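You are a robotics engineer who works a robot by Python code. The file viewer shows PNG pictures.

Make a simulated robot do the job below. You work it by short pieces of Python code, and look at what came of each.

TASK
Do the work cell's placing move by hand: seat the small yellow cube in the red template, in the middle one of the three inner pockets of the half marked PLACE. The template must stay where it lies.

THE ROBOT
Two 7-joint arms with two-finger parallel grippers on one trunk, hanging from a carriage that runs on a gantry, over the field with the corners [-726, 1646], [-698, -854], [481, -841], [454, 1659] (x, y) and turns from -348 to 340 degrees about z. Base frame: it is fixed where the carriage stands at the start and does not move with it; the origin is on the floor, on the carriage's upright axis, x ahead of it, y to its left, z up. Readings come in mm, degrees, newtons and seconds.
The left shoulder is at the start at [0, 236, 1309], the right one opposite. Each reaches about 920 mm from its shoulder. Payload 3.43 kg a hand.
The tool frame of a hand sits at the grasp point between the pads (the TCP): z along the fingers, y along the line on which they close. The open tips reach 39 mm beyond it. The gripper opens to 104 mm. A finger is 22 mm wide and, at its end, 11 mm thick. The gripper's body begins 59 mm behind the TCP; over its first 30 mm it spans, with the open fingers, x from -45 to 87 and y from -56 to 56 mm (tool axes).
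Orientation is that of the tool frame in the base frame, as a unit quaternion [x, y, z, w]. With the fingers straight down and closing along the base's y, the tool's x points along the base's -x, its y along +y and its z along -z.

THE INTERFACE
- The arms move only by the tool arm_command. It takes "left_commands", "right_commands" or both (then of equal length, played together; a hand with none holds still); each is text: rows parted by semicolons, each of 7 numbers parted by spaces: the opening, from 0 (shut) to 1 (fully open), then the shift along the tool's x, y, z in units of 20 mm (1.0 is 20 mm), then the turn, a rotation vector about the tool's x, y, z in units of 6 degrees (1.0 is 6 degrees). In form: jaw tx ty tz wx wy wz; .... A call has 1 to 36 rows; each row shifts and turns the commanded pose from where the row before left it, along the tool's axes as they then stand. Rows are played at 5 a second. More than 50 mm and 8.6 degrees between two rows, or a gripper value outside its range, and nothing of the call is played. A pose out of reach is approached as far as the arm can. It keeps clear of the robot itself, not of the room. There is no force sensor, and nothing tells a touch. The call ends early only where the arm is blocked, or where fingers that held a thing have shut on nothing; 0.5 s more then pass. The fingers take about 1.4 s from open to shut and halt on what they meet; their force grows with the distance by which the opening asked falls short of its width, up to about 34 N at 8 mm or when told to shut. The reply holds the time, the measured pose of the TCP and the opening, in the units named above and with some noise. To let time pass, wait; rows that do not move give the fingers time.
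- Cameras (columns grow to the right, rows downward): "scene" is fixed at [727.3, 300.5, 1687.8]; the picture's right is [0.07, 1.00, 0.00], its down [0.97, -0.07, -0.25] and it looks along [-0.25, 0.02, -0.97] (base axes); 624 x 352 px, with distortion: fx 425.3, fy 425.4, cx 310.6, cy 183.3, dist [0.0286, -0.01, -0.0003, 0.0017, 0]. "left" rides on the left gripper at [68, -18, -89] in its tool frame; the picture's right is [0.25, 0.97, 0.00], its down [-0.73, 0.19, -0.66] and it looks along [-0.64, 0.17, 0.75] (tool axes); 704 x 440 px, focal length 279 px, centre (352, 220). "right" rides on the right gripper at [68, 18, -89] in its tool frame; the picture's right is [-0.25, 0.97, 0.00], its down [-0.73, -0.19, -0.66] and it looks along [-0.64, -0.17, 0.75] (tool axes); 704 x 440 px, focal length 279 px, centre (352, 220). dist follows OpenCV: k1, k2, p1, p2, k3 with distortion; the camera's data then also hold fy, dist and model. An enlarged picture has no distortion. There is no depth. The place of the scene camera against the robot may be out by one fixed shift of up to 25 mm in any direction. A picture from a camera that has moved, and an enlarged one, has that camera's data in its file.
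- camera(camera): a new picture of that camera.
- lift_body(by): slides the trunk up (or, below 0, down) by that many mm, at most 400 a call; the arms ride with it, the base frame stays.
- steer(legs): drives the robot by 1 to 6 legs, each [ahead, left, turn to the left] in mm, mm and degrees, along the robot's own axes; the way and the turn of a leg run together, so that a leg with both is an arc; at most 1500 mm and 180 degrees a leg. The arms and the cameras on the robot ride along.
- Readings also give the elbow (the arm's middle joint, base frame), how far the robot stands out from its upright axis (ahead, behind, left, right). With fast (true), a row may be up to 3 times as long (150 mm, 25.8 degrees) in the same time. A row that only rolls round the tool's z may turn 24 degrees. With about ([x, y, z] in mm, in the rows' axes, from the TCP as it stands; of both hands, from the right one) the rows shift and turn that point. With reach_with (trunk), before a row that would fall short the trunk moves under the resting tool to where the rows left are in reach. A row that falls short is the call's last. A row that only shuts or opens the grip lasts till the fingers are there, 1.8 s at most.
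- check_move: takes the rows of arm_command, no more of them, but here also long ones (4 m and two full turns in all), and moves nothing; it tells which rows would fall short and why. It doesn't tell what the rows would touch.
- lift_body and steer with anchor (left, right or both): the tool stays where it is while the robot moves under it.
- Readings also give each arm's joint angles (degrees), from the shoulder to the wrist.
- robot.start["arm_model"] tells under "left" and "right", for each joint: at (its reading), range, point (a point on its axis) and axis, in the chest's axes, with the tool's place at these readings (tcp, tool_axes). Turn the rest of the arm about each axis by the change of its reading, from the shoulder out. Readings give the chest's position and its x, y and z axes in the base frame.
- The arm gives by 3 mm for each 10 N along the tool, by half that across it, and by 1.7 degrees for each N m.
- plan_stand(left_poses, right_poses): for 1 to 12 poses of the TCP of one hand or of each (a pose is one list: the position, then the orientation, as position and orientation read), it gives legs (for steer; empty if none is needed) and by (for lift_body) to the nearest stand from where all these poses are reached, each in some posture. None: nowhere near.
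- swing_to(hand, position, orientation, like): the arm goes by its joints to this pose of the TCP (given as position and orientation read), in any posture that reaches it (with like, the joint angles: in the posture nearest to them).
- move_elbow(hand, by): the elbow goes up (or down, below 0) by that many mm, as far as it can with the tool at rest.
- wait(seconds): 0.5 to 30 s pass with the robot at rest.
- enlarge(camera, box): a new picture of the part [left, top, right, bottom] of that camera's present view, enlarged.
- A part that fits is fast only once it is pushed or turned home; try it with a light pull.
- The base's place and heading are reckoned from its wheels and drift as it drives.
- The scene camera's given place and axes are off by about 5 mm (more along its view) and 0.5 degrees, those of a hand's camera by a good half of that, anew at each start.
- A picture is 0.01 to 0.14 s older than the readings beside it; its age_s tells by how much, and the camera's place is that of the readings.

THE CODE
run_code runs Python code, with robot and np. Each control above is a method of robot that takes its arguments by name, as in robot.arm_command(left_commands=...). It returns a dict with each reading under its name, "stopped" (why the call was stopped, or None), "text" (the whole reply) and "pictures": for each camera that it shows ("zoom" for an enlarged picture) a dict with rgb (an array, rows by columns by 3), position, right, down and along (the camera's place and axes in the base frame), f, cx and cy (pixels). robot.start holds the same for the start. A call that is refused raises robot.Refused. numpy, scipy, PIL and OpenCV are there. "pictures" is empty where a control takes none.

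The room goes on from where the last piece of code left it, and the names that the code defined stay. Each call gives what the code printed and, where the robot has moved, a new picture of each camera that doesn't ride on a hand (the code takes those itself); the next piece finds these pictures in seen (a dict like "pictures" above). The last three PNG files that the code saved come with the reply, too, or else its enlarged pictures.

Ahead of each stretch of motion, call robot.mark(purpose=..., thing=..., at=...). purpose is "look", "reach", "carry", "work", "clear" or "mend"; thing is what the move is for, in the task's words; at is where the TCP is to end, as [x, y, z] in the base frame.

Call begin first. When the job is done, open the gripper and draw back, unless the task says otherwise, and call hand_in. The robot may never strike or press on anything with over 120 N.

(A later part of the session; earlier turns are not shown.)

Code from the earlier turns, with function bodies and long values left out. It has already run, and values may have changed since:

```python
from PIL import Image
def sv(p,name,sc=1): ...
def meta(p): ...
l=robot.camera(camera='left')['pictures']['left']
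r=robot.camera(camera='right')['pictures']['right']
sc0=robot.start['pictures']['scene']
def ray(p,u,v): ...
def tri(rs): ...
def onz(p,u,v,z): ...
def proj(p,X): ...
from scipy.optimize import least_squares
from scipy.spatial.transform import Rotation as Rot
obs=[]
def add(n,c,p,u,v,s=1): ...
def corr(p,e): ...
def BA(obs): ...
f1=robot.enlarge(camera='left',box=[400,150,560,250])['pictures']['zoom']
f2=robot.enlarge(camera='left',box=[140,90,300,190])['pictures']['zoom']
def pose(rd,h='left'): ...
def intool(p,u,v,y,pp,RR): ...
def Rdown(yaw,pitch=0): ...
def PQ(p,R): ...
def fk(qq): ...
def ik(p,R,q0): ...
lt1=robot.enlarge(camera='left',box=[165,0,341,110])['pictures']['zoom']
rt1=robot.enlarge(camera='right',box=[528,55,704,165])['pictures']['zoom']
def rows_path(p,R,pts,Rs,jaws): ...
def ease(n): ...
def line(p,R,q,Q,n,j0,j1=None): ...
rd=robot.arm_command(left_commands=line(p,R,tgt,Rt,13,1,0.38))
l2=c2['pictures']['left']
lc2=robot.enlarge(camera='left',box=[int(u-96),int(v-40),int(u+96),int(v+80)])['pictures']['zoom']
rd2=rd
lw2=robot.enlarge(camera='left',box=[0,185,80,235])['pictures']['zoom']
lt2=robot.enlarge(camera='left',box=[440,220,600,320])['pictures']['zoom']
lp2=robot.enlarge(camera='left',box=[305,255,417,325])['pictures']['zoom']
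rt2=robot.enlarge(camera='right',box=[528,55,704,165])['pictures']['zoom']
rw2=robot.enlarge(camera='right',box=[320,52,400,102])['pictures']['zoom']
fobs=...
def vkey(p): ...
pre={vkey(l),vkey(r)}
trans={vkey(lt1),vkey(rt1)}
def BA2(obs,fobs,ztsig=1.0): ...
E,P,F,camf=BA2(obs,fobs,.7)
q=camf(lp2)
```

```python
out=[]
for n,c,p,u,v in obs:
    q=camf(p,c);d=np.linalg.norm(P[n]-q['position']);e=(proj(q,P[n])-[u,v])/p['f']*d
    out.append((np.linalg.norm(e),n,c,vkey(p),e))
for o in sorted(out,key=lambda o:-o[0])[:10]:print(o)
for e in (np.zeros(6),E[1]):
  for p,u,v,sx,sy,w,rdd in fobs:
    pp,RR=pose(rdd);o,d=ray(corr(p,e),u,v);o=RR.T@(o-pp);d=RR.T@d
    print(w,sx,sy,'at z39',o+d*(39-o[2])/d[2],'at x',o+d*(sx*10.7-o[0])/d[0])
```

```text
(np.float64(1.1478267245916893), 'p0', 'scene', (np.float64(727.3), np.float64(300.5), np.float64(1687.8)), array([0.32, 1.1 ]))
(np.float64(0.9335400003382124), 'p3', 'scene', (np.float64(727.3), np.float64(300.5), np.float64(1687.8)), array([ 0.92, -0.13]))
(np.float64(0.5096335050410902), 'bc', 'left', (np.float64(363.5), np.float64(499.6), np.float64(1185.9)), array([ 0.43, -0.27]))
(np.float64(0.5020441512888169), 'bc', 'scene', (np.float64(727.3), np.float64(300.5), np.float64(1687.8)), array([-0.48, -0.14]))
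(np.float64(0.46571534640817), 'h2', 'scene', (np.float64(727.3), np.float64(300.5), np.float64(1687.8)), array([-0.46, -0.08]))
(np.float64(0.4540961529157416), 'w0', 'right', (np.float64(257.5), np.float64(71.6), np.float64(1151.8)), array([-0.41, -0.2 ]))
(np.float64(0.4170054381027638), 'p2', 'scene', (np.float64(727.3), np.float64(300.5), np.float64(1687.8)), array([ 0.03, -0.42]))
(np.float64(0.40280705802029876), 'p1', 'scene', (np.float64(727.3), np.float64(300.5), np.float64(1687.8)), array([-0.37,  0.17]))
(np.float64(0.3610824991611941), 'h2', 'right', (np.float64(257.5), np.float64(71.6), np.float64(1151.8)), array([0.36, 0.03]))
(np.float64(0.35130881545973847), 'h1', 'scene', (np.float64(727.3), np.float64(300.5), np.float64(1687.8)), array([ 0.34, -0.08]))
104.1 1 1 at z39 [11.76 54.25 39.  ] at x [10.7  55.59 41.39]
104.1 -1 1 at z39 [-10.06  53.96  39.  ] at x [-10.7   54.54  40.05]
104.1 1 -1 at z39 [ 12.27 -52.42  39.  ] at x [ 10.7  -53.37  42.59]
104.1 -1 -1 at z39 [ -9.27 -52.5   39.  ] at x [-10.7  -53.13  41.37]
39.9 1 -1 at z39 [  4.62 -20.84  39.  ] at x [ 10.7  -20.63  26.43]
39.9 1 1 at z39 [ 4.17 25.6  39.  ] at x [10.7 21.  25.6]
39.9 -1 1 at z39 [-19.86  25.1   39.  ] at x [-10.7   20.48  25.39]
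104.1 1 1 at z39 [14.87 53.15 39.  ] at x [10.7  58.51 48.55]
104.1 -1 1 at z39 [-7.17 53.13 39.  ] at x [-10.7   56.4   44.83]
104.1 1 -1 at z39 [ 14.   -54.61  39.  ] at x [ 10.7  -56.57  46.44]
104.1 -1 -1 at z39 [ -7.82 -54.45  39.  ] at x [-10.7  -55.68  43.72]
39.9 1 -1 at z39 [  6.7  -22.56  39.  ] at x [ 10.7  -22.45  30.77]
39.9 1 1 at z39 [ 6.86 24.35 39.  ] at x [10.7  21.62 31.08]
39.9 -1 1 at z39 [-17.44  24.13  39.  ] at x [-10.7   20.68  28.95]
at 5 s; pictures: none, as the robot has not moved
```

```python
def BA2(obs,fobs,ztsig=1.0):
    names=sorted({o[0] for o in obs}); cams=['scene','left','right']
    views=sorted({vkey(o[2]) for o in obs if o[1]!='scene'})
    ws=sorted({o[5] for o in fobs},reverse=True);nw=len(ws)
    X0=[tri([ray(o[2],o[3],o[4]) for o in obs if o[0]==n])[0] for n in names]
    nv=len(views);a=23+nw
    def unpack(x): return x[:18].reshape(3,6),x[18:21],x[21:a],x[a:a+6*nv].reshape(nv,6),x[a+6*nv:].reshape(-1,3)
    def cam(p,c,E,od,V):
        k=vkey(p);e=E[cams.index(c)]+(V[views.index(k)] if k in views else 0)
        q=corr(p,e)
        if k in pre:
            Rz=Rot.from_euler('z',od[2],degrees=True).as_matrix()
            for kk in('position','right','down','along'): q[kk]=Rz@q[kk]
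            q['position']=q['position']+[od[0],od[1],0]
        return q
    def f(x):
        E,od,F,V,X=unpack(x);res=[];cache={}
        for n,c,p,u,v in obs:
            if id(p) not in cache: cache[id(p)]=cam(p,c,E,od,V)
            q=cache[id(p)];Xi=X[names.index(n)];d=np.linalg.norm(Xi-q['position'])
            res+=list((proj(q,Xi)-[u,v])/p['f']/np.hypot(0.0004,0.2/d))
        for p,u,v,sx,sy,w,rdd in fobs:
            pp,RR=pose(rdd);res+=list((proj(corr(p,E[1]),pp+RR@[sx*F[0],sy*(w/2+F[1]),F[2+ws.index(w)]])-[u,v])/p['f']/0.003)
        res+=list((F[:3]-[10.8,0.5,39])/[.5,1,ztsig])+list(od/[5,3,.2])
        res+=list(E[0]/[15,15,15,.5,.5,.5])+list(E[1]/[2.5,2.5,3,.3,.3,.3])+list(E[2]/[2.5,2.5,3,.3,.3,.3])
        for k,v in zip(views,V): res+=list(v/np.array([.4,.4,.4,.06,.06,.06])/(4 if k in trans else 1))
        for g in('ph','yw'):
            zs=np.array([X[i,2] for i,n in enumerate(names) if n[0] in g and n!='wn']); res+=list((zs-zs.mean())/0.2)
        return np.array(res)
    s=least_squares(f,np.r_[np.zeros(21),10.8,.5,[30]*nw,np.zeros(6*nv),np.ravel(X0)])
    E,od,F,V,X=unpack(s.x);sd=np.sqrt(np.diag(np.linalg.inv(s.jac.T@s.jac)));sd=unpack(sd)
    P=dict(zip(names,X));print('cost',s.cost,len(s.fun),'\n',E,'\nodo',od,'finger',ws,F,sd[2],'sd y0',sd[4][names.index('y0')],'sd p0',sd[4][names.index('p0')])
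    for k in 'ypw':
        Q=np.array([P[f'{k}{i}'] for i in range(4)]);D=np.roll(Q,-1,0)-Q
        print(k,Q.mean(0),np.linalg.norm(D,axis=1),np.degrees(np.arctan2(D[:,1],D[:,0])))
    return E,P,F,(lambda p,c='left':cam(p,c,E,od,V))
E,P,F,camf=BA2(obs,fobs,.7)
def toolray(p,u,v,rdd):
    pp,RR=pose(rdd);o,d=ray(corr(p,E[1]),u,v);return RR.T@(o-pp),RR.T@d
for p,u,v,sx,rdd in [(l,1035,548,1,robot.start),(l,968,608,-1,robot.start),(l2,877,570,1,rd2),(l2,828,633,-1,rd2)]:
    o,d=toolray(p,u/2,v/2,rdd);print(o+d*(sx*F[0]-o[0])/d[0])
g1=robot.enlarge(camera='scene',box=[110,205,210,270])['pictures']['zoom'];sv(g1,'g1.png',2)
g2=robot.enlarge(camera='left',box=[200,130,520,330])['pictures']['zoom'];sv(g2,'g2.png',2)
Image.fromarray(sc0['rgb'][0:130,60:220]).resize((960,780),Image.LANCZOS).save('g0.png')
```

```text
cost 35.5116709622535 256 
 [[-11.69 -12.91  -1.16   0.    -0.15   0.17]
 [ -0.31   0.35   2.22  -0.05  -0.01  -0.39]
 [ -2.96  -2.87   1.97  -0.21  -0.02  -0.29]] 
odo [ 0.85  0.29 -0.09] finger [104.1, 39.9] [10.65  0.32 38.72 24.15] [0.18 0.34 0.67 0.89] sd y0 [0.74 0.46 1.39] sd p0 [0.98 0.62 1.38]
y [574.36 314.74 756.09] [15.67 15.72 15.83 15.7 ] [  77.61  -12.46 -102.49  166.96]
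p [779.67 371.57 757.67] [22.45 22.45 22.15 22.42] [ 103.14   12.58  -76.94 -166.67]
w [661.53  51.91 756.1 ] [15.47 15.61 15.51 15.45] [ 110.75   20.31  -69.86 -159.83]
[ 10.65  52.55 -31.59]
[-10.65  54.56 -29.42]
[ 10.65  19.87 -43.46]
[-10.65  22.37 -40.58]
at 5 s; pictures: g1.png, g2.png, g0.png
```

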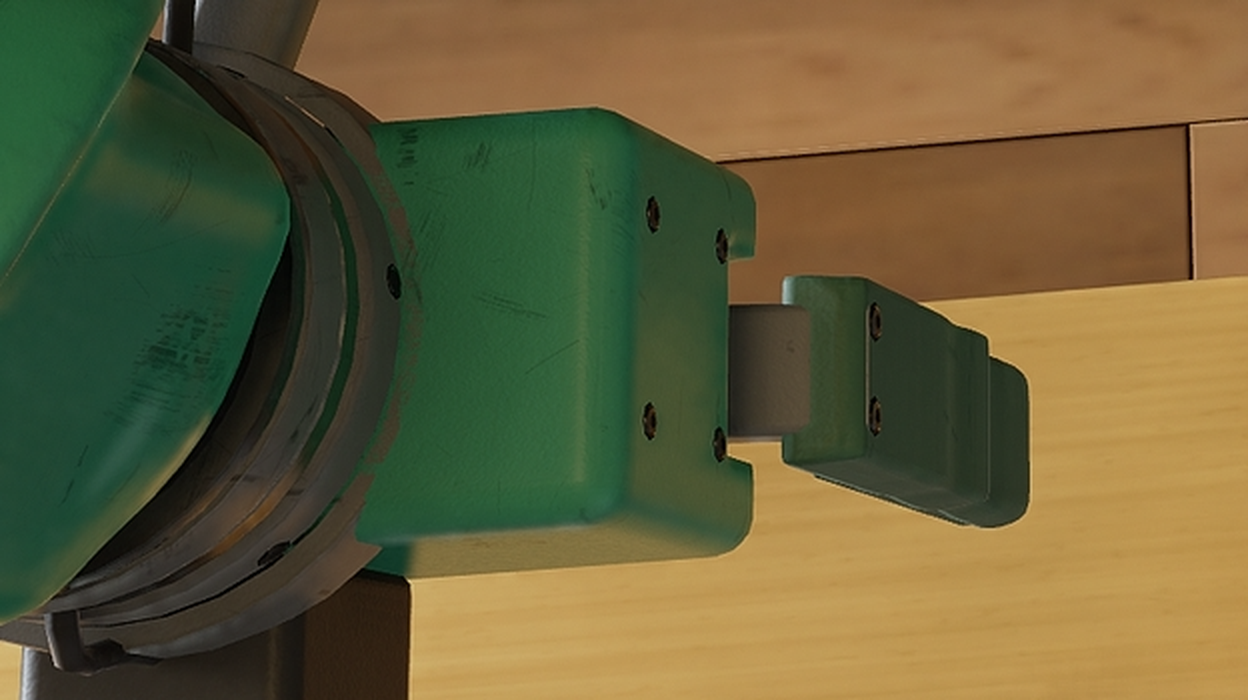

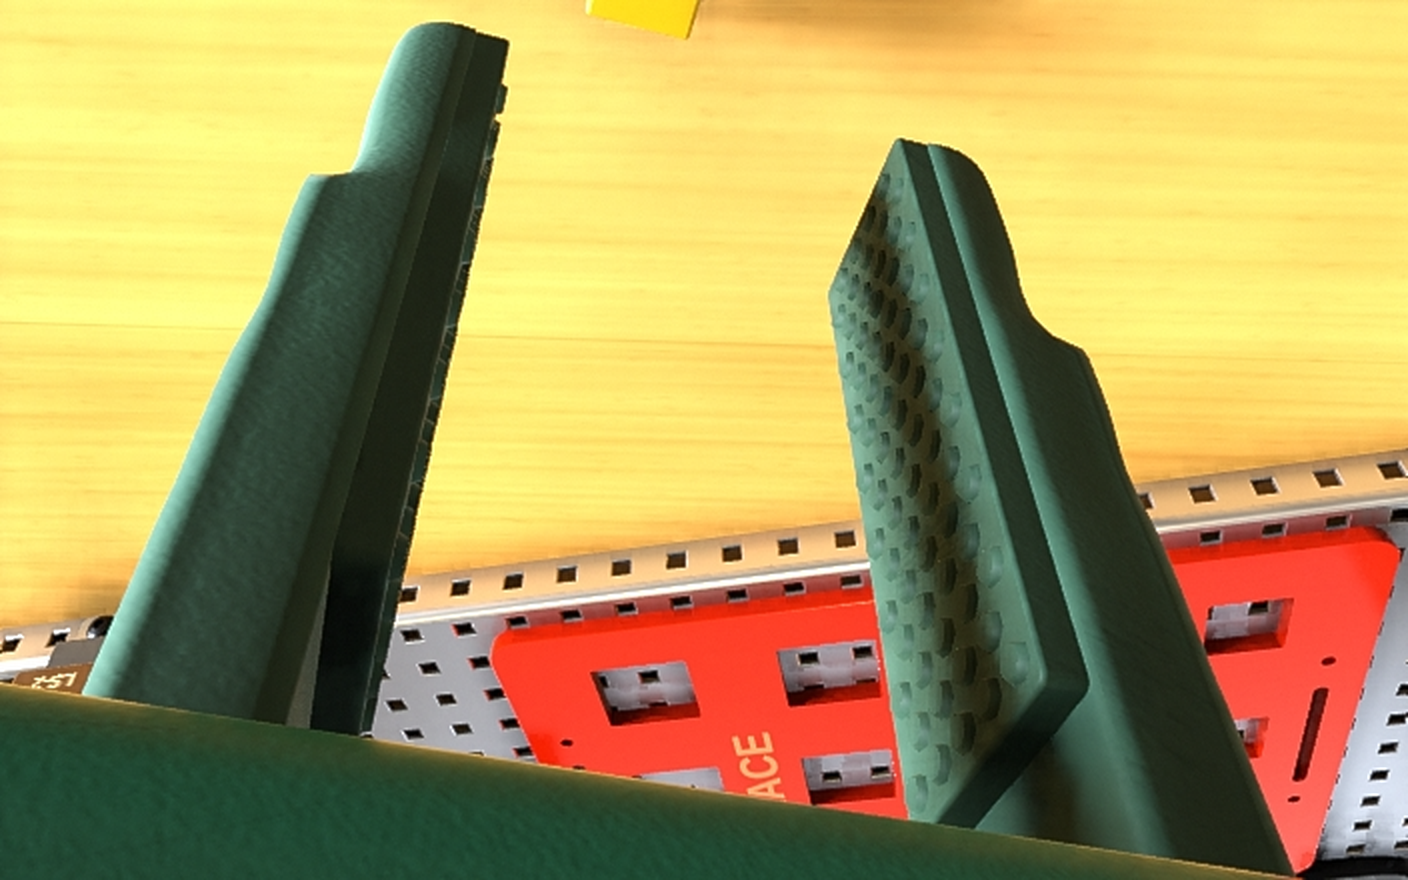

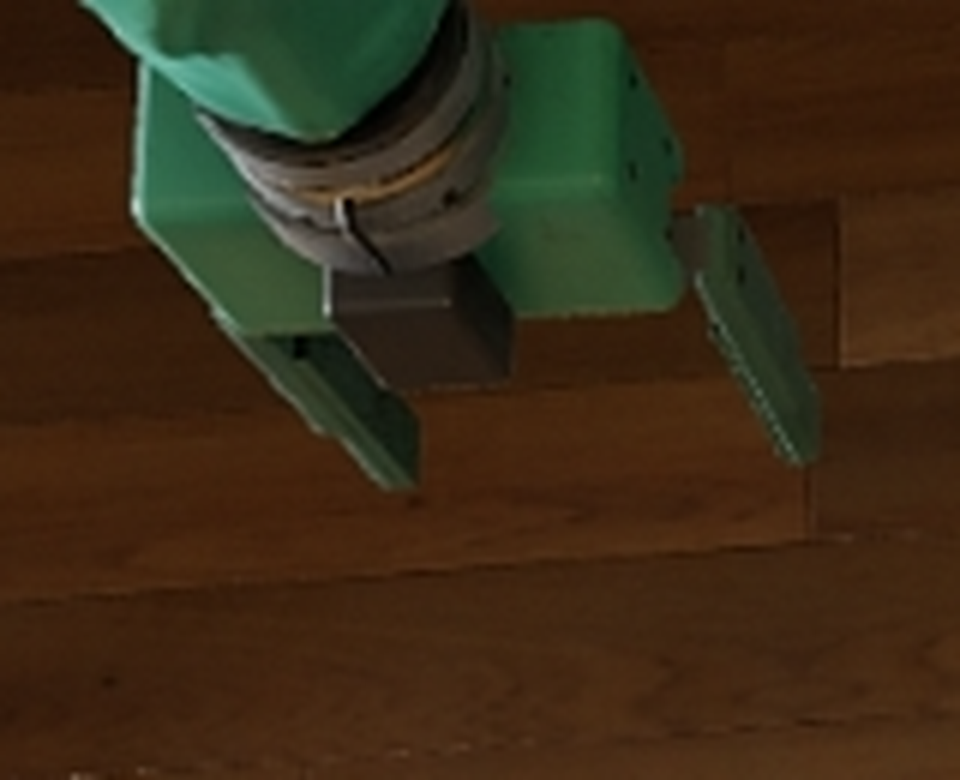

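```python
p,R=pose(rd2)
tgt=np.array([574.4,314.7,767.5]);Rt=Rdown(-12.6)
robot.mark(purpose='reach',thing='small yellow cube',at=tgt.tolist())
rd3=robot.arm_command(left_commands=line(p,R,tgt,Rt,7,0.38,0.25));print(rd3['text'])
l3=robot.camera(camera='left')['pictures']['left']
lc3=robot.enlarge(camera='left',box=[280,120,440,220])['pictures']['zoom'];sv(lc3,'lc3.png',2)
q=corr(lc3,E[1]);print([proj(q,P[f'y{i}'])*2 for i in range(4)])
pp,RR=pose(rd3);w=rd3['left_gripper_width']
print([proj(q,pp+RR@[sx*F[0],sy*(w/2+F[1]),F[3]-0.227*(39.9-w)])*2 for sx,sy in[(1,-1),(1,1),(-1,1)]])
```

```text
t: 7.3
left_position: [576.3, 310.1, 767.5]
left_orientation: [0.109, 0.994, -0.001, -0.002]
left_gripper_width: 25.6
left_joint angles: [15.2, -47.2, 43.4, 91.6, 146.1, 106.8, 118.1]
left_elbow: [215.4, 212.0, 1035.7]
right_position: [629.4, 53.8, 1062.4]
right_orientation: [-0.001, 1.0, 0.0, 0.0]
right_gripper_width: 104.0
right_joint angles: [-41.6, -28.6, 94.1, 52.6, 105.8, 163.9, 147.4]
right_elbow: [370.7, -180.0, 1135.7]
left joints allow a turn about the tool's z of: [290.0, -50.0]
trunk travel left (down, up): [-402.0, 238.0]
robot x, y, heading: [303.2, 1.9, 0.1]
stands out: [386.0, 199.0, 373.0, 373.0]
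chest position: [304.6, -0.4, 1308.7]
chest axes: [[1.0, 0.0014, 0.0], [-0.0014, 1.0, 0.0], [0.0, 0.0, 1.0]]
[array([632.58, 413.01]), array([949.06, 487.69]), array([847.77, 739.39]), array([551.6 , 675.13])]
[array([447.63, 272.39]), array([952.16, 393.6 ]), array([825.1 , 715.68])]
at 7 s; pictures: scene, lc3.png
```

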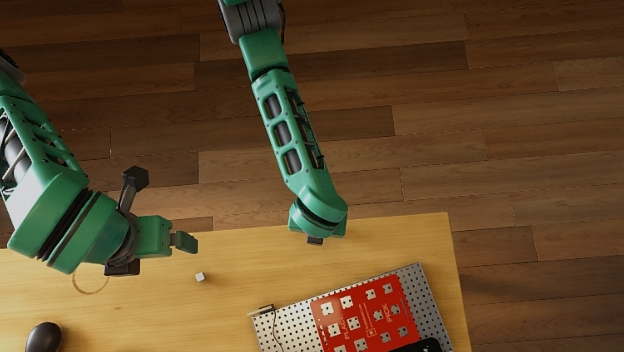

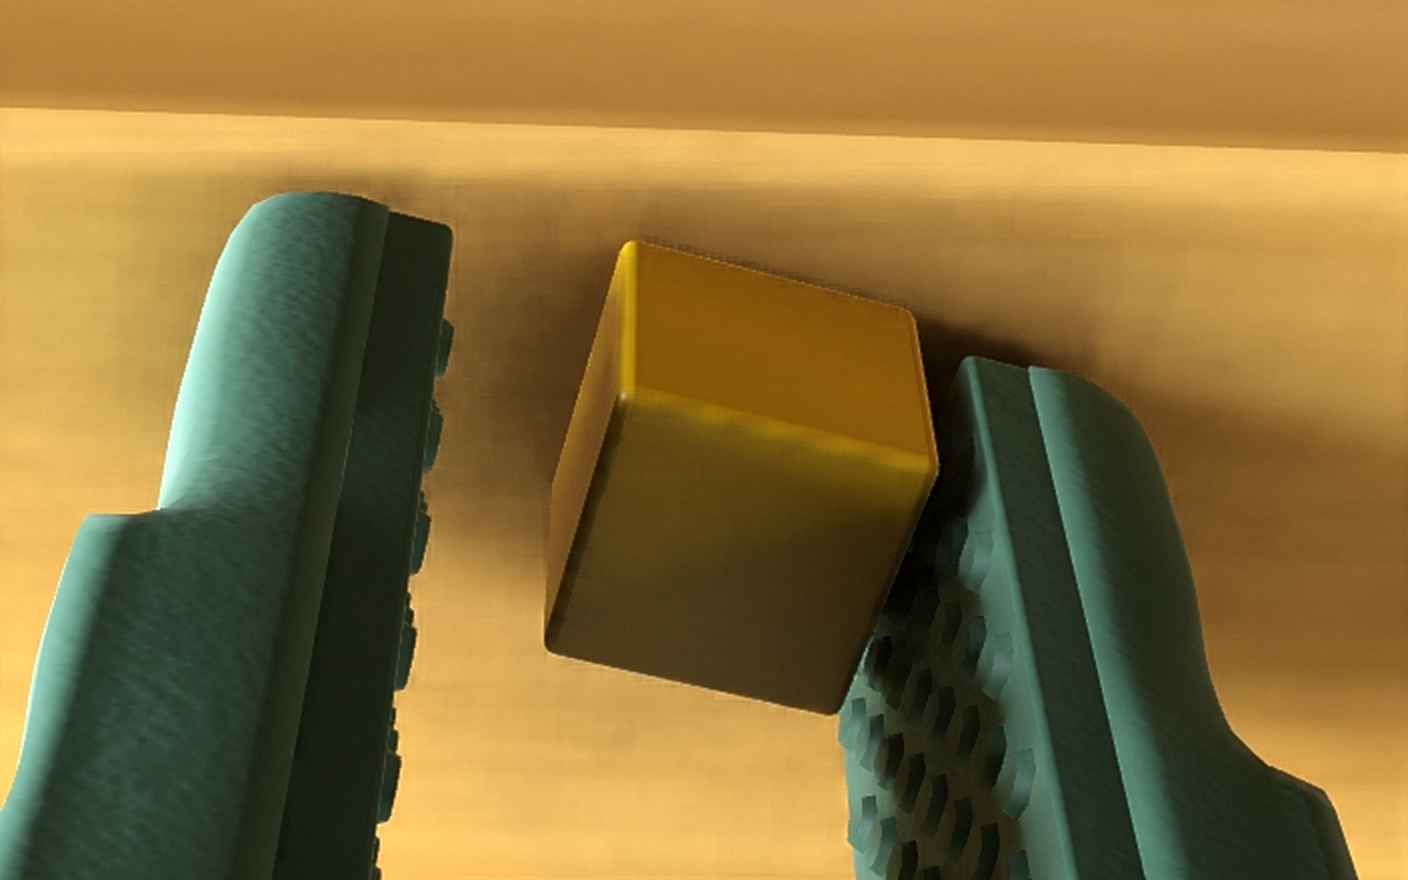

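```python
def camtool(p,rdd):
    pp,RR=pose(rdd);return RR.T@(p['position']-pp),RR.T@np.array([p['right'],p['down'],p['along']]).T
for p_,r_ in((l,robot.start),(l2,rd2),(l3,rd3),(lc3,rd3)): a,b=camtool(p_,r_);print(p_['position'],a,b.ravel()*100)
ct=np.mean([camtool(l,robot.start)[0],camtool(l2,rd2)[0]],0);cR=Rot.from_matrix([camtool(l,robot.start)[1],camtool(l2,rd2)[1]]).mean().as_matrix()
def posefrom(p):
    M=Rot.from_matrix(np.array([p['right'],p['down'],p['along']]).T).as_matrix();RR=M@cR.T
    return {'left_position':p['position']-RR@ct,'left_orientation':Rot.from_matrix(RR).as_quat()}
print(posefrom(lc3))
lc3b=robot.enlarge(camera='left',box=[280,120,440,220])['pictures']['zoom'];sv(lc3b,'lc3b.png',2);print(posefrom(lc3b))
for u,v,sx in[(455,226,1),(964,354,1)]:
    o,d=toolray(lc3,u/2,v/2,posefrom(lc3));print(o+d*(sx*F[0]-o[0])/d[0])
q=corr(lc3,E[1])
Q=np.array([onz(q,u/2,v/2,756.1) for u,v in [(621,392),(942,466),(838,718),(541,652)]]);D=np.roll(Q,-1,0)-Q
print(Q.mean(0),np.linalg.norm(D,axis=1),np.degrees(np.arctan2(D[:,1],D[:,0])))
```

```text
[ 363.5  499.6 1185.9] [ 69.02 -18.22 -90.37] [ 25.48 -72.88 -63.55  96.7   19.38  16.54   0.26 -65.67  75.41]
[501.7 316.1 930.8] [ 67.15 -18.72 -90.28] [ 25.17 -72.96 -63.59  96.78  19.03  16.47   0.08 -65.68  75.4 ]
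[504.5 307.5 859. ] [ 69.87 -18.32 -91.19] [ 24.95 -73.04 -63.6   96.84  18.85  16.34   0.05 -65.66  75.42]
[504.5 307.5 859. ] [ 69.87 -18.32 -91.19] [ 24.95 -73.04 -63.6   96.84  18.85  16.34   0.05 -65.66  75.42]
{'left_position': array([574.58, 310.47, 768.36]), 'left_orientation': array([ 0.11,  0.99, -0.  , -0.  ])}
{'left_position': array([574.58, 310.47, 768.36]), 'left_orientation': array([ 0.11,  0.99, -0.  , -0.  ])}
[ 10.65 -13.27  23.1 ]
[10.65 13.2  22.9 ]
[573.1  314.17 756.1 ] [15.77 15.59 15.78 15.4 ] [  77.83  -13.16 -102.84  166.8 ]
at 7 s; pictures: lc3b.png
```

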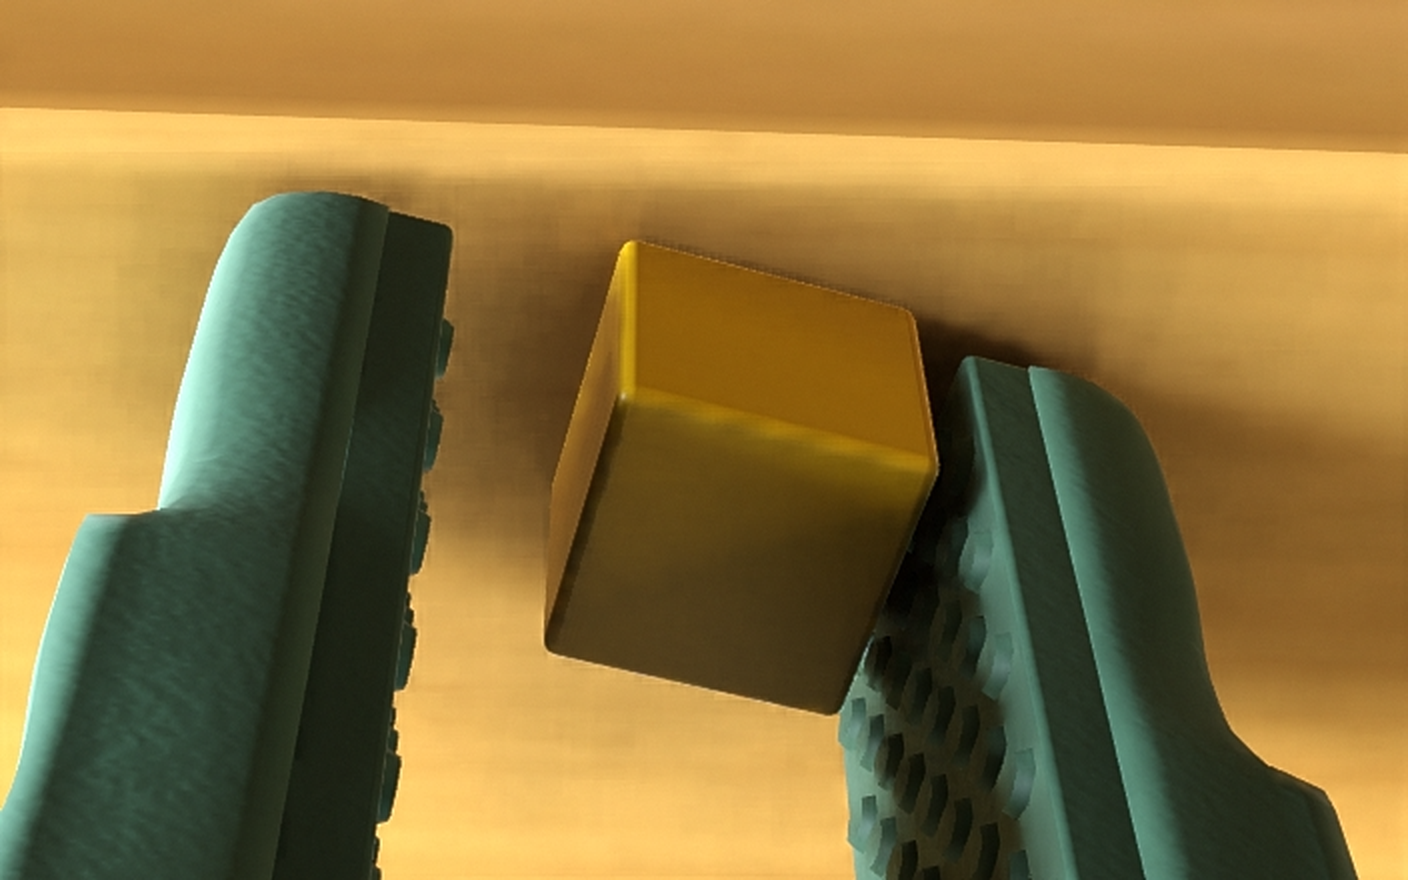

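```python
ct=np.array([68.3,-18.3,-89.4])
for i,a in enumerate([(621,392),(942,466),(838,718),(541,652)]): add(f'y{i}','left',lc3,*a,2)
fobs+= [(lc3,455/2,226/2,1,-1,25.6,None),(lc3,964/2,354/2,1,1,25.6,None)]
fobs=[o[:6]+(posefrom(o[0]),) for o in fobs]
import inspect
def BA3(obs,fobs,ztsig=.7):
    names=sorted({o[0] for o in obs}); cams=['scene','left','right']
    views=sorted({vkey(o[2]) for o in obs if o[1]!='scene'})
    ws=sorted({o[5] for o in fobs},reverse=True);nw=len(ws)
    X0=[tri([ray(o[2],o[3],o[4]) for o in obs if o[0]==n])[0] for n in names]
    nv=len(views);a=23+nw
    def unpack(x): return x[:18].reshape(3,6),x[18:21],x[21:a],x[a:a+6*nv].reshape(nv,6),x[a+6*nv:].reshape(-1,3)
    def cam(p,c,E,od,V):
        k=vkey(p);e=E[cams.index(c)]+(V[views.index(k)] if k in views else 0)
        q=corr(p,e)
        if k in pre:
            Rz=Rot.from_euler('z',od[2],degrees=True).as_matrix()
            for kk in('position','right','down','along'): q[kk]=Rz@q[kk]
            q['position']=q['position']+[od[0],od[1],0]
        return q
    def f(x):
        E,od,F,V,X=unpack(x);res=[];cache={}
        for n,c,p,u,v in obs:
            if id(p) not in cache: cache[id(p)]=cam(p,c,E,od,V)
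            q=cache[id(p)];Xi=X[names.index(n)];d=np.linalg.norm(Xi-q['position'])
            res+=list((proj(q,Xi)-[u,v])/p['f']/np.hypot(0.0004,0.15/d))
        for p,u,v,sx,sy,w,rdd in fobs:
            pp,RR=pose(rdd);res+=list((proj(corr(p,E[1]),pp+RR@[sx*F[0],sy*(w/2+F[1]),F[2+ws.index(w)]])-[u,v])/p['f']/0.002)
        res+=list((F[:3]-[10.8,0.5,39])/[.5,1,ztsig])+list(od/[5,3,.2])
        res+=list(E[0]/[15,15,15,.5,.5,.5])+list(E[1]/[2.5,2.5,3,.3,.3,.3])+list(E[2]/[2.5,2.5,3,.3,.3,.3])
        for k,v in zip(views,V): res+=list(v/np.array([.7,.7,.7,.08,.08,.08])/(3 if k in trans else 1))
        for g in('ph','yw'):
            zs=np.array([X[i,2] for i,n in enumerate(names) if n[0] in g and n!='wn']); res+=list((zs-zs.mean())/0.2)
        return np.array(res)
    s=least_squares(f,np.r_[np.zeros(21),10.8,.5,[30]*nw,np.zeros(6*nv),np.ravel(X0)])
    E,od,F,V,X=unpack(s.x);sd=np.sqrt(np.diag(np.linalg.inv(s.jac.T@s.jac)));sd=unpack(sd)
    P=dict(zip(names,X));print('cost',s.cost,len(s.fun),'\n',E,'\nodo',od,'finger',ws,F,sd[2],'sd y0',sd[4][names.index('y0')],'sd p0',sd[4][names.index('p0')])
    for k in 'ypw':
        Q=np.array([P[f'{k}{i}'] for i in range(4)]);D=np.roll(Q,-1,0)-Q
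        print(k,Q.mean(0),np.linalg.norm(D,axis=1),np.degrees(np.arctan2(D[:,1],D[:,0])))
    return E,P,F,(lambda p,c='left':cam(p,c,E,od,V))
E,P,F,camf=BA3(obs,fobs)
def world2tool(p,X):
    q=camf(p);M=np.array([q['right'],q['down'],q['along']]).T;c=np.linalg.solve(M,X-q['position'])
    q2=corr(p,E[1]);M2=np.array([q2['right'],q2['down'],q2['along']]).T
    pp,RR=pose(posefrom(p));return RR.T@(q2['position']+M2@c-pp)
T=np.array([world2tool(lc3,P[f'y{i}']) for i in range(4)]);print(T,T.mean(0))
q=camf(lc3)
for h in (15,15.5,16): print(h,proj(q,P['y0']-[0,0,h])*2,proj(q,P['y1']-[0,0,h])*2)
```

```text
cost 35.98888128337145 274 
 [[-12.38 -14.88  -1.57  -0.02  -0.14   0.13]
 [ -0.68   0.7    0.55   0.01   0.05  -0.4 ]
 [ -3.24  -2.45   0.5   -0.16  -0.03  -0.33]] 
odo [ 0.53  0.15 -0.09] finger [104.1, 39.9, 25.6] [10.78  0.78 38.88 26.92 24.46] [0.12 0.19 0.66 0.78 0.83] sd y0 [0.66 0.5  1.26] sd p0 [1.02 0.65 1.25]
y [573.   314.28 757.19] [15.76 15.73 15.86 15.64] [  77.87  -12.64 -102.46  167.01]
p [778.21 371.3  758.62] [22.43 22.45 22.14 22.4 ] [ 103.22   12.64  -76.9  -166.61]
w [660.29  51.62 757.19] [15.47 15.62 15.52 15.45] [ 110.79   20.43  -69.83 -159.76]
[[10.62 -4.74 12.53]
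 [10.79 11.02 12.37]
 [-4.94 11.04 12.36]
 [-5.02 -4.82 12.44]] [ 2.86  3.12 12.43]
15 [624.33 244.36] [915.19 315.51]
15.5 [624.41 239.94] [914.42 310.96]
16 [624.5  235.54] [913.65 306.44]
at 7 s; pictures: none, as the robot has not moved
```

```python
robot.mark(purpose='reach',thing='small yellow cube',at=[573.0,314.3,771.5])
J=0.09
rd4=robot.arm_command(left_commands=f'0.25 0.07 0.0775 -0.06 0 0 0; 0.25 0.07 0.0775 -0.06 0 0 0; {J} 0 0 0 0 0 0');print(rd4['text'])
lc4=robot.enlarge(camera='left',box=[280,120,440,220])['pictures']['zoom'];sv(lc4,'lc4.png',2);print(posefrom(lc4))
```

```text
t: 9.3
left_position: [574.3, 314.9, 768.6]
left_orientation: [0.109, 0.994, -0.001, -0.003]
left_gripper_width: 15.9
left_joint angles: [16.1, -47.5, 43.5, 91.8, 146.0, 106.9, 117.2]
left_elbow: [216.5, 209.7, 1033.7]
right_position: [629.4, 53.8, 1062.4]
right_orientation: [-0.001, 1.0, 0.0, 0.0]
right_gripper_width: 104.0
right_joint angles: [-41.6, -28.6, 94.1, 52.6, 105.8, 163.9, 147.4]
right_elbow: [370.7, -180.0, 1135.7]
left joints allow a turn about the tool's z of: [290.0, -50.0]
trunk travel left (down, up): [-402.0, 238.0]
robot x, y, heading: [303.2, 1.9, 0.1]
stands out: [386.0, 200.0, 377.0, 373.0]
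chest position: [304.6, -0.4, 1308.7]
chest axes: [[1.0, 0.0014, 0.0], [-0.0014, 1.0, 0.0], [0.0, 0.0, 1.0]]
{'left_position': array([573.46, 314.55, 770.79]), 'left_orientation': array([ 0.11,  0.99, -0.  , -0.  ])}
at 9 s; pictures: scene, lc4.png
```

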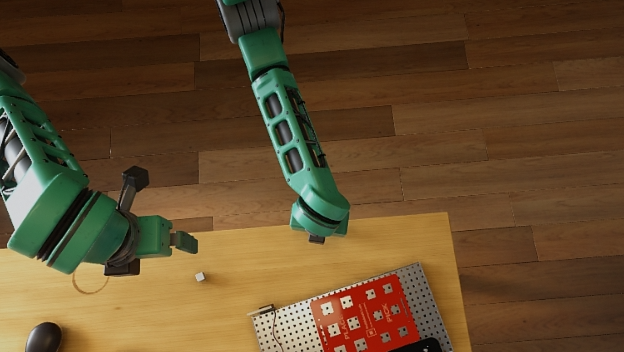

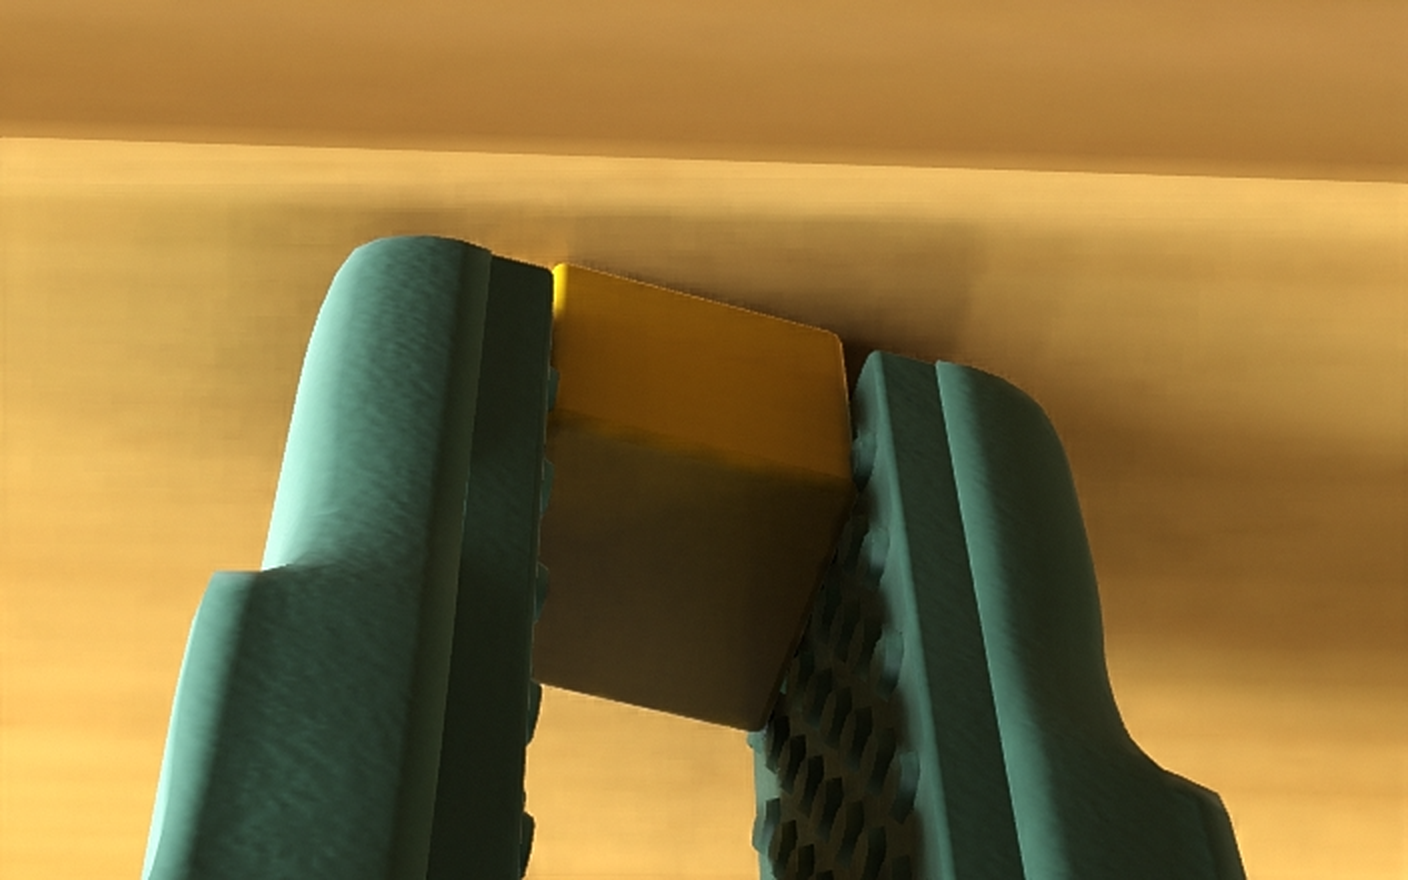

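```python
def cubefit(p,pts,a=15.75):
    pp,RR=pose(posefrom(p));q=corr(p,E[1])
    def f(x): return np.concatenate([proj(q,pp+RR@(x+np.array(s)*a/2))*2-uv for s,uv in pts])
    s=least_squares(f,[0,0,21.]);return s.x,s.fun
cc,res=cubefit(lc4,[((1,-1,1),(556,260)),((1,1,1),(841,332)),((1,1,-1),(855,483)),((-1,1,-1),(764,734))]);print(cc,res)
for u,v,sx in[(555,269,1),(872,348,1)]:
    o,d=toolray(lc4,u/2,v/2,posefrom(lc4));print(o+d*(sx*F[0]-o[0])/d[0])
pa,Ra=pose(rd4);pb,Rb=pose(posefrom(lc4));p=(pa+pb)/2;R=Rot.from_matrix([Ra,Rb]).mean().as_matrix()
pc=np.mean([P[f'p{i}'] for i in range(4)],0);Rt=Rdown(13.2)
seat=pc+[0,0,-4.4+7.85]-Rt@cc;print(seat)
assert abs(cc[0])<3 and abs(cc[1])<1.5 and 19<cc[2]<25
P3=seat+[0,0,27];B=np.array([p,p+[0,0,85],P3+[-15,-4,35],P3])
s=ease(14);w=Rot.from_matrix(R.T@Rt).as_rotvec()
pts=[(1-t)**3*B[0]+3*t*(1-t)**2*B[1]+3*t*t*(1-t)*B[2]+t**3*B[3] for t in s]
Rs=[R@Rot.from_rotvec(w*(t*t*(3-2*t))).as_matrix() for t in s]
rows=rows_path(p,R,pts,Rs,[J]*14)
ck=robot.check_move(left_commands=rows);print(ck['text']);assert 'every row' in ck['text']
robot.mark(purpose='carry',thing='small yellow cube',at=seat.round(1).tolist())
rd5=robot.arm_command(left_commands=rows);print(rd5['text'])
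l5=robot.camera(camera='left')['pictures']['left'];sv(l5,'l5.png',2)
lc5=robot.enlarge(camera='left',box=[264,100,456,220])['pictures']['zoom'];sv(lc5,'lc5.png',2);print(posefrom(lc5),P3)
rt5=robot.enlarge(camera='right',box=[544,60,704,160])['pictures']['zoom'];sv(rt5,'rt5.png',2)
```

```text
[-0.34  0.17 22.19] [-0.39 -0.08 -1.94 -1.8   2.45  3.53 -0.35 -1.96]
[10.78 -8.3  22.59]
[10.78  8.29 22.53]
[777.92 371.05 784.26]
every row is in reach
t: 12.4
left_position: [778.9, 372.1, 812.1]
left_orientation: [-0.113, 0.994, -0.002, 0.001]
left_gripper_width: 15.9
left_joint angles: [15.9, -3.1, 38.1, 59.4, 141.6, 115.7, 138.5]
left_elbow: [416.4, 268.7, 1035.0]
right_position: [629.4, 53.8, 1062.4]
right_orientation: [-0.001, 1.0, 0.0, 0.0]
right_gripper_width: 104.0
right_joint angles: [-41.6, -28.6, 94.0, 52.6, 105.8, 163.9, 147.4]
right_elbow: [370.7, -180.0, 1135.7]
left joints allow a turn about the tool's z of: [320.0, -30.0]
trunk travel left (down, up): [-402.0, 238.0]
robot x, y, heading: [303.2, 1.9, 0.1]
stands out: [537.0, 145.0, 433.0, 373.0]
chest position: [304.6, -0.4, 1308.7]
chest axes: [[1.0, 0.0014, 0.0], [-0.0014, 1.0, 0.0], [0.0, 0.0, 1.0]]
{'left_position': array([777.93, 372.85, 812.59]), 'left_orientation': array([-0.11,  0.99,  0.  ,  0.  ])} [777.92 371.05 811.26]
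at 12 s; pictures: scene, l5.png, lc5.png, rt5.png
```

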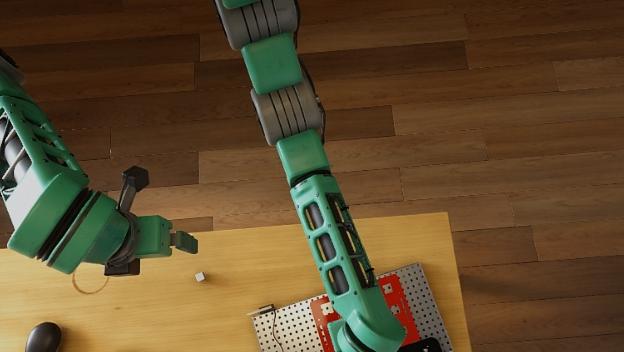

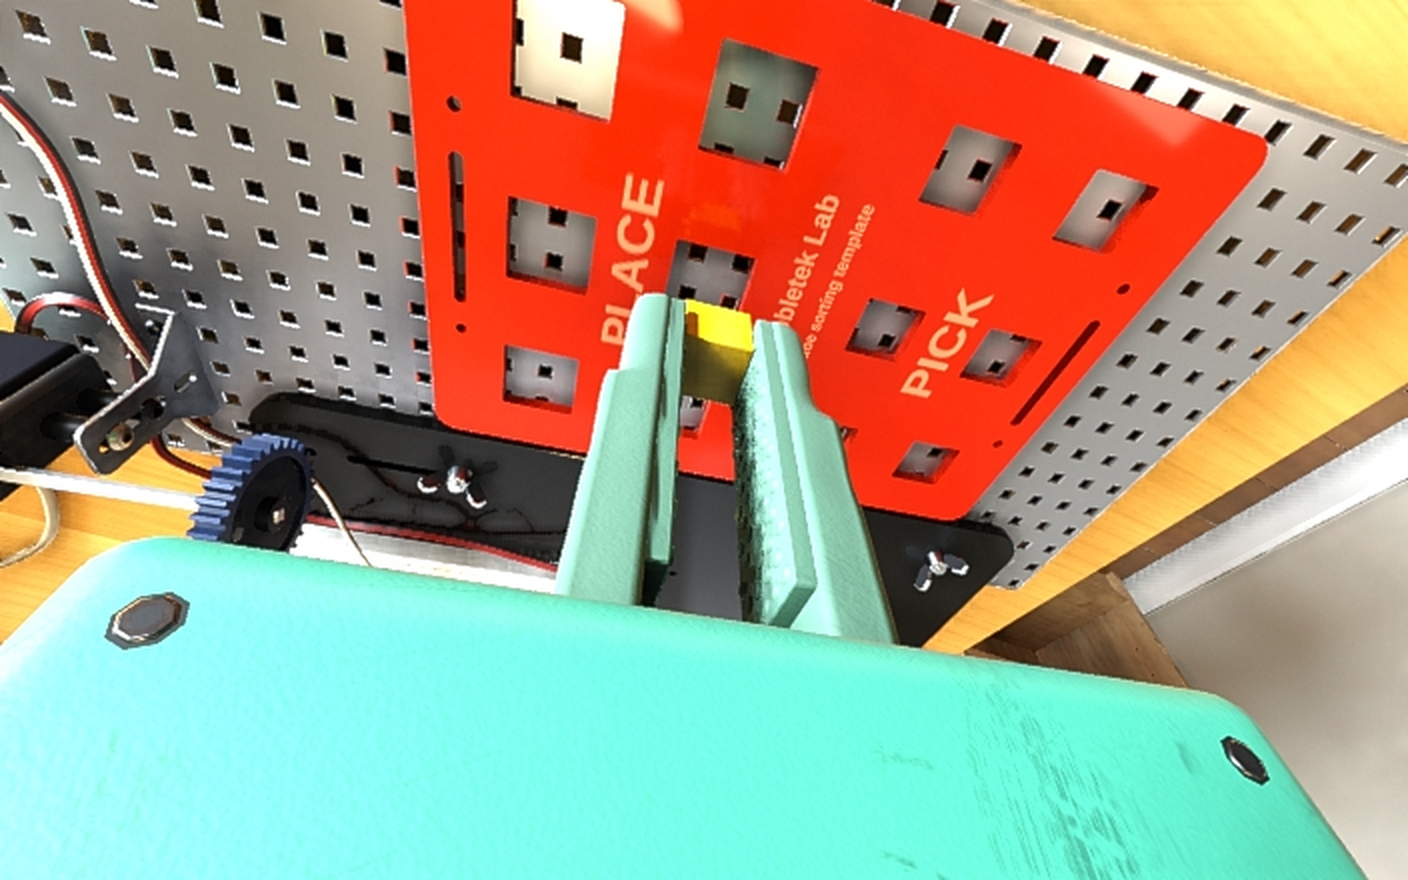

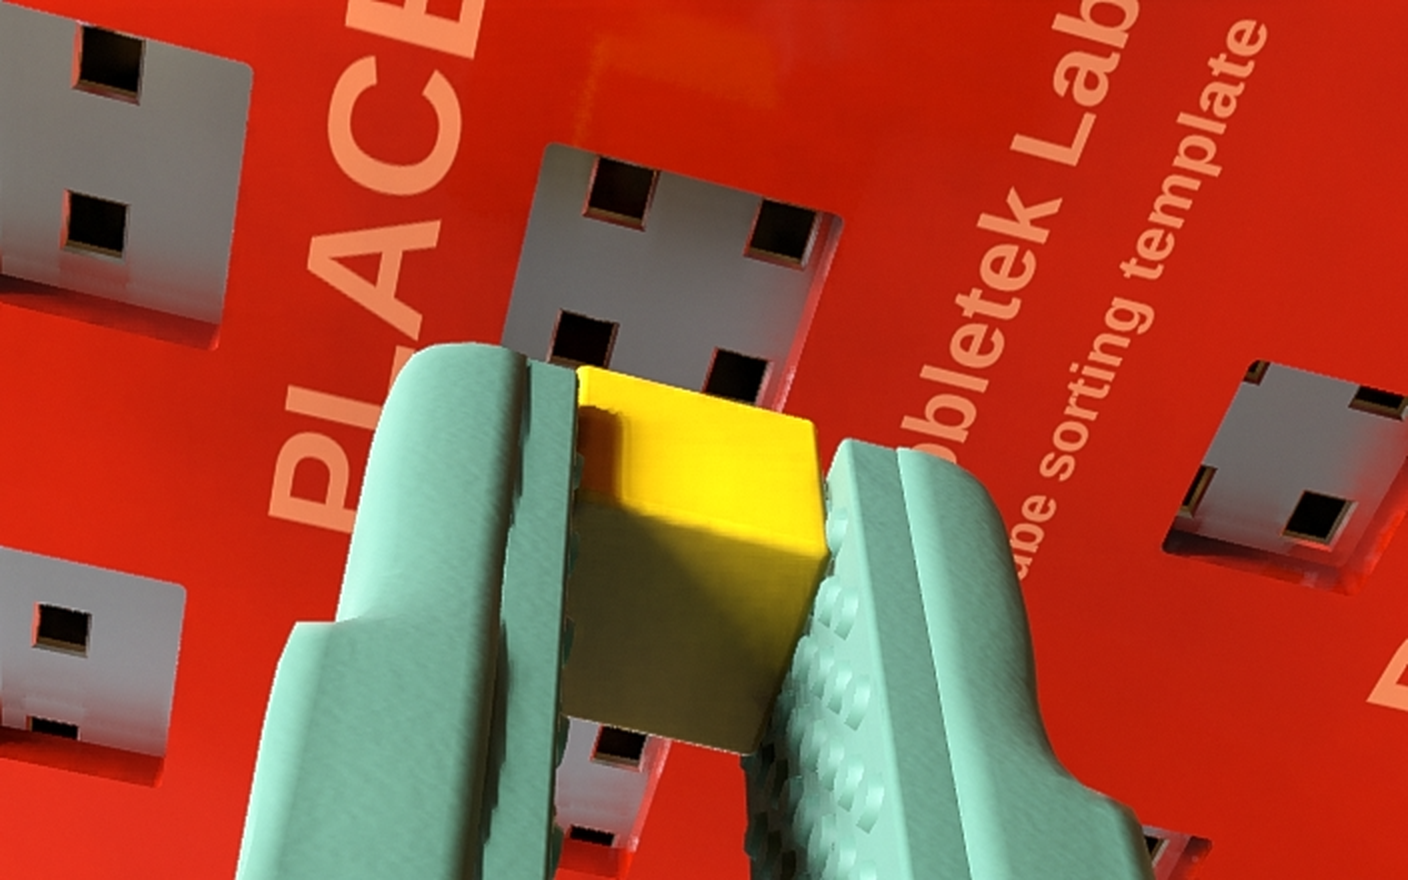

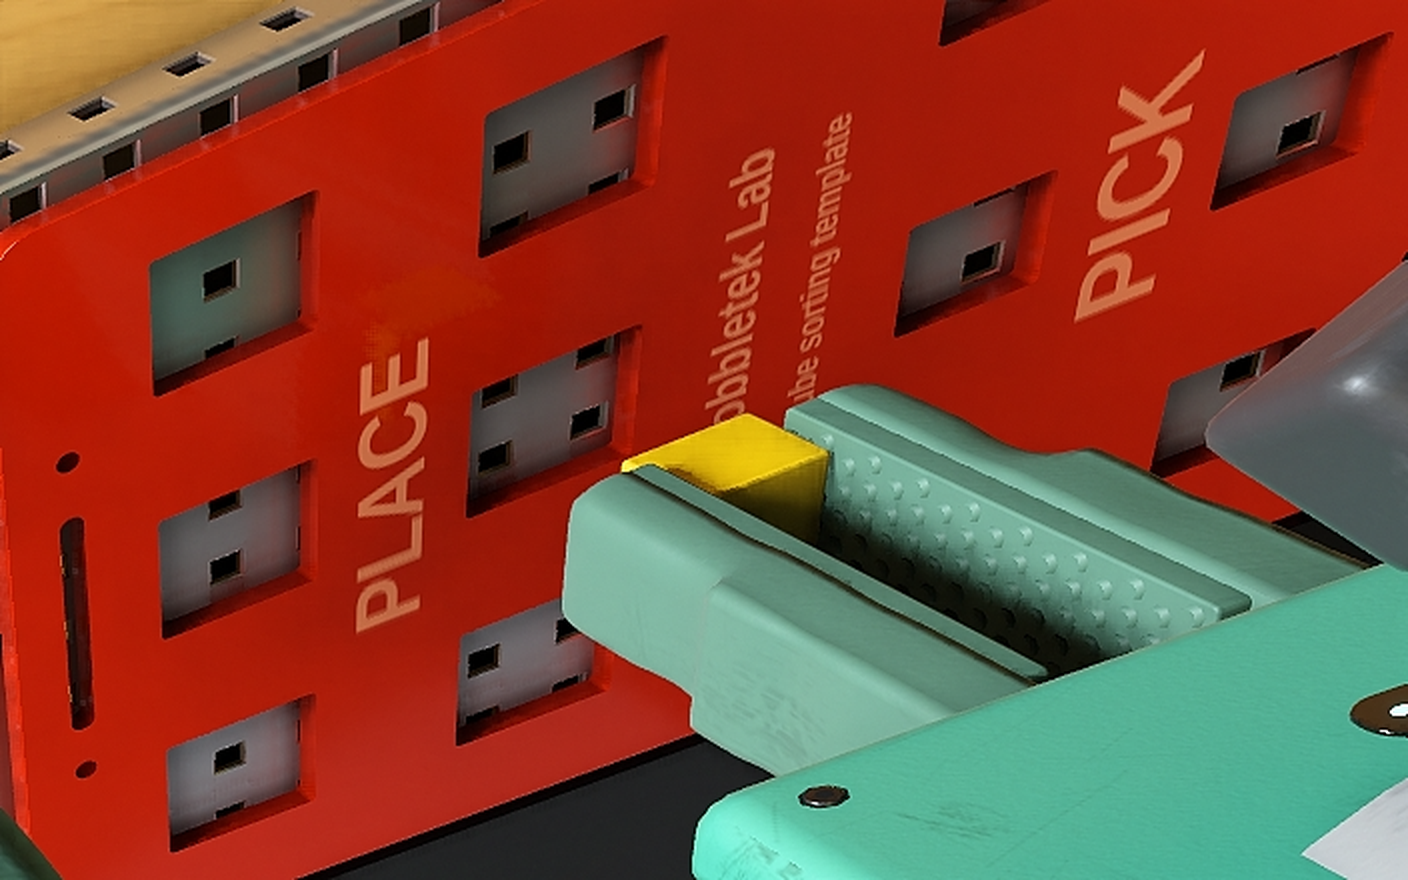

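```python
for n,a in dict(h3=(453,103),h2=(460.5,328),h1=(1123,289),h4=(997.5,443.5)).items(): add(n,'left',l5,*a,2)
for n,a in dict(p0=(546,140),p1=(847,214),c0=(578,364),c1=(815,421),c2=(828,549)).items(): add(n,'left',lc5,*a,2)
for n,a in dict(p0=(472,391),p1=(643,323),p2=(628,453),p3=(467,518),h3=(68,462),h2=(86,769),c0=(622,461),c1=(748,411),c2=(830,450)).items(): add(n,'right',rt5,*a,2)
E,P,F,camf=BA3(obs,fobs)
for n in ('p0','p1','p2','p3','c0','c1','c2'): print(n,P[n],world2tool(lc5,P[n]))
pt=np.mean([world2tool(lc5,P[f'p{i}']) for i in range(4)],0)
cc,res=cubefit(lc5,[((1,-1,1),(578,364)),((1,1,1),(815,421)),((1,1,-1),(828,549)),((-1,1,-1),(752,757))]);print('cube',cc,res,'pocket',pt)
q=camf(lp2)
for h in (4,4.5,5): print(h,proj(q,P['p2']-[0,0,h])*2,proj(q,P['p3']-[0,0,h])*2)
```

```text
cost 40.736586951460204 322 
 [[-12.2  -14.86  -1.54  -0.02  -0.14   0.08]
 [ -0.79   0.82   0.45   0.06   0.1   -0.43]
 [ -3.22  -2.36   0.78  -0.14  -0.02  -0.38]] 
odo [ 0.48  0.21 -0.08] finger [104.1, 39.9, 25.6] [10.78  0.81 38.88 26.94 24.48] [0.12 0.18 0.66 0.78 0.83] sd y0 [0.56 0.45 1.13] sd p0 [0.72 0.49 1.09]
y [572.95 314.48 756.71] [15.79 15.75 15.88 15.65] [  77.95  -12.6  -102.38  167.06]
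p [778.22 371.75 757.98] [22.43 22.44 22.14 22.35] [ 103.39   12.74  -76.85 -166.52]
w [660.5  51.8 756.7] [15.47 15.62 15.52 15.46] [ 110.85   20.5   -69.77 -159.7 ]
p0 [769.91 358.31 757.93] [ 11.26 -11.86  55.44]
p1 [764.72 380.12 758.06] [11.44 10.56 55.31]
p2 [786.61 385.07 757.86] [-11.    10.49  55.57]
p3 [791.65 363.51 758.07] [-11.09 -11.65  55.36]
c0 [771.9  362.73 784.9 ] [ 8.25 -8.   28.48]
c1 [768.34 377.91 784.81] [ 8.32  7.59 28.56]
c2 [768.11 377.61 800.64] [ 8.56  7.35 12.73]
cube [-0.35  0.01 22.22] [ 0.19 -1.41 -0.85  0.29  1.32  2.2  -0.77 -1.25] pocket [ 0.15 -0.62 55.42]
4 [1236.03  665.82] [995.14 691.  ]
4.5 [1235.32  660.95] [994.71 686.14]
5 [1234.6   656.09] [994.28 681.28]
at 12 s; pictures: none, as the robot has not moved
```

```python
d=np.array([0.2,-0.5,30.4]);s=np.diff(np.r_[0,ease(7)])
rows='; '.join(f'{J} '+' '.join(f'{x:.4f}' for x in d*a/20)+' 0 0 0' for a in s)
robot.mark(purpose='carry',thing='small yellow cube',at=[778.2,371.8,782])
rd6=robot.arm_command(left_commands=rows);print(rd6['text'])
lc6=robot.enlarge(camera='left',box=[264,100,456,220])['pictures']['zoom'];sv(lc6,'lc6.png',2);print(posefrom(lc6))
l6=robot.camera(camera='left')['pictures']['left'];sv(l6,'l6.png',2)
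rt6=robot.enlarge(camera='right',box=[544,60,704,160])['pictures']['zoom'];sv(rt6,'rt6.png',2)
```

```text
t: 14.1
left_position: [778.4, 372.2, 783.5]
left_orientation: [-0.113, 0.994, -0.001, 0.002]
left_gripper_width: 15.9
left_joint angles: [16.0, -1.2, 34.2, 57.4, 144.7, 109.8, 141.5]
left_elbow: [417.1, 265.4, 1034.0]
right_position: [629.4, 53.8, 1062.4]
right_orientation: [-0.001, 1.0, 0.0, 0.0]
right_gripper_width: 104.0
right_joint angles: [-41.6, -28.6, 94.0, 52.6, 105.8, 163.9, 147.4]
right_elbow: [370.7, -180.0, 1135.7]
left joints allow a turn about the tool's z of: [320.0, -30.0]
trunk travel left (down, up): [-402.0, 238.0]
robot x, y, heading: [303.2, 1.9, 0.1]
stands out: [537.0, 145.0, 434.0, 373.0]
chest position: [304.5, -0.5, 1308.7]
chest axes: [[1.0, 0.0013, 0.0], [-0.0013, 1.0, 0.0], [0.0, 0.0, 1.0]]
{'left_position': array([776.78, 373.35, 782.83]), 'left_orientation': array([-0.11,  0.99, -0.  ,  0.  ])}
at 14 s; pictures: scene, lc6.png, l6.png, rt6.png
```

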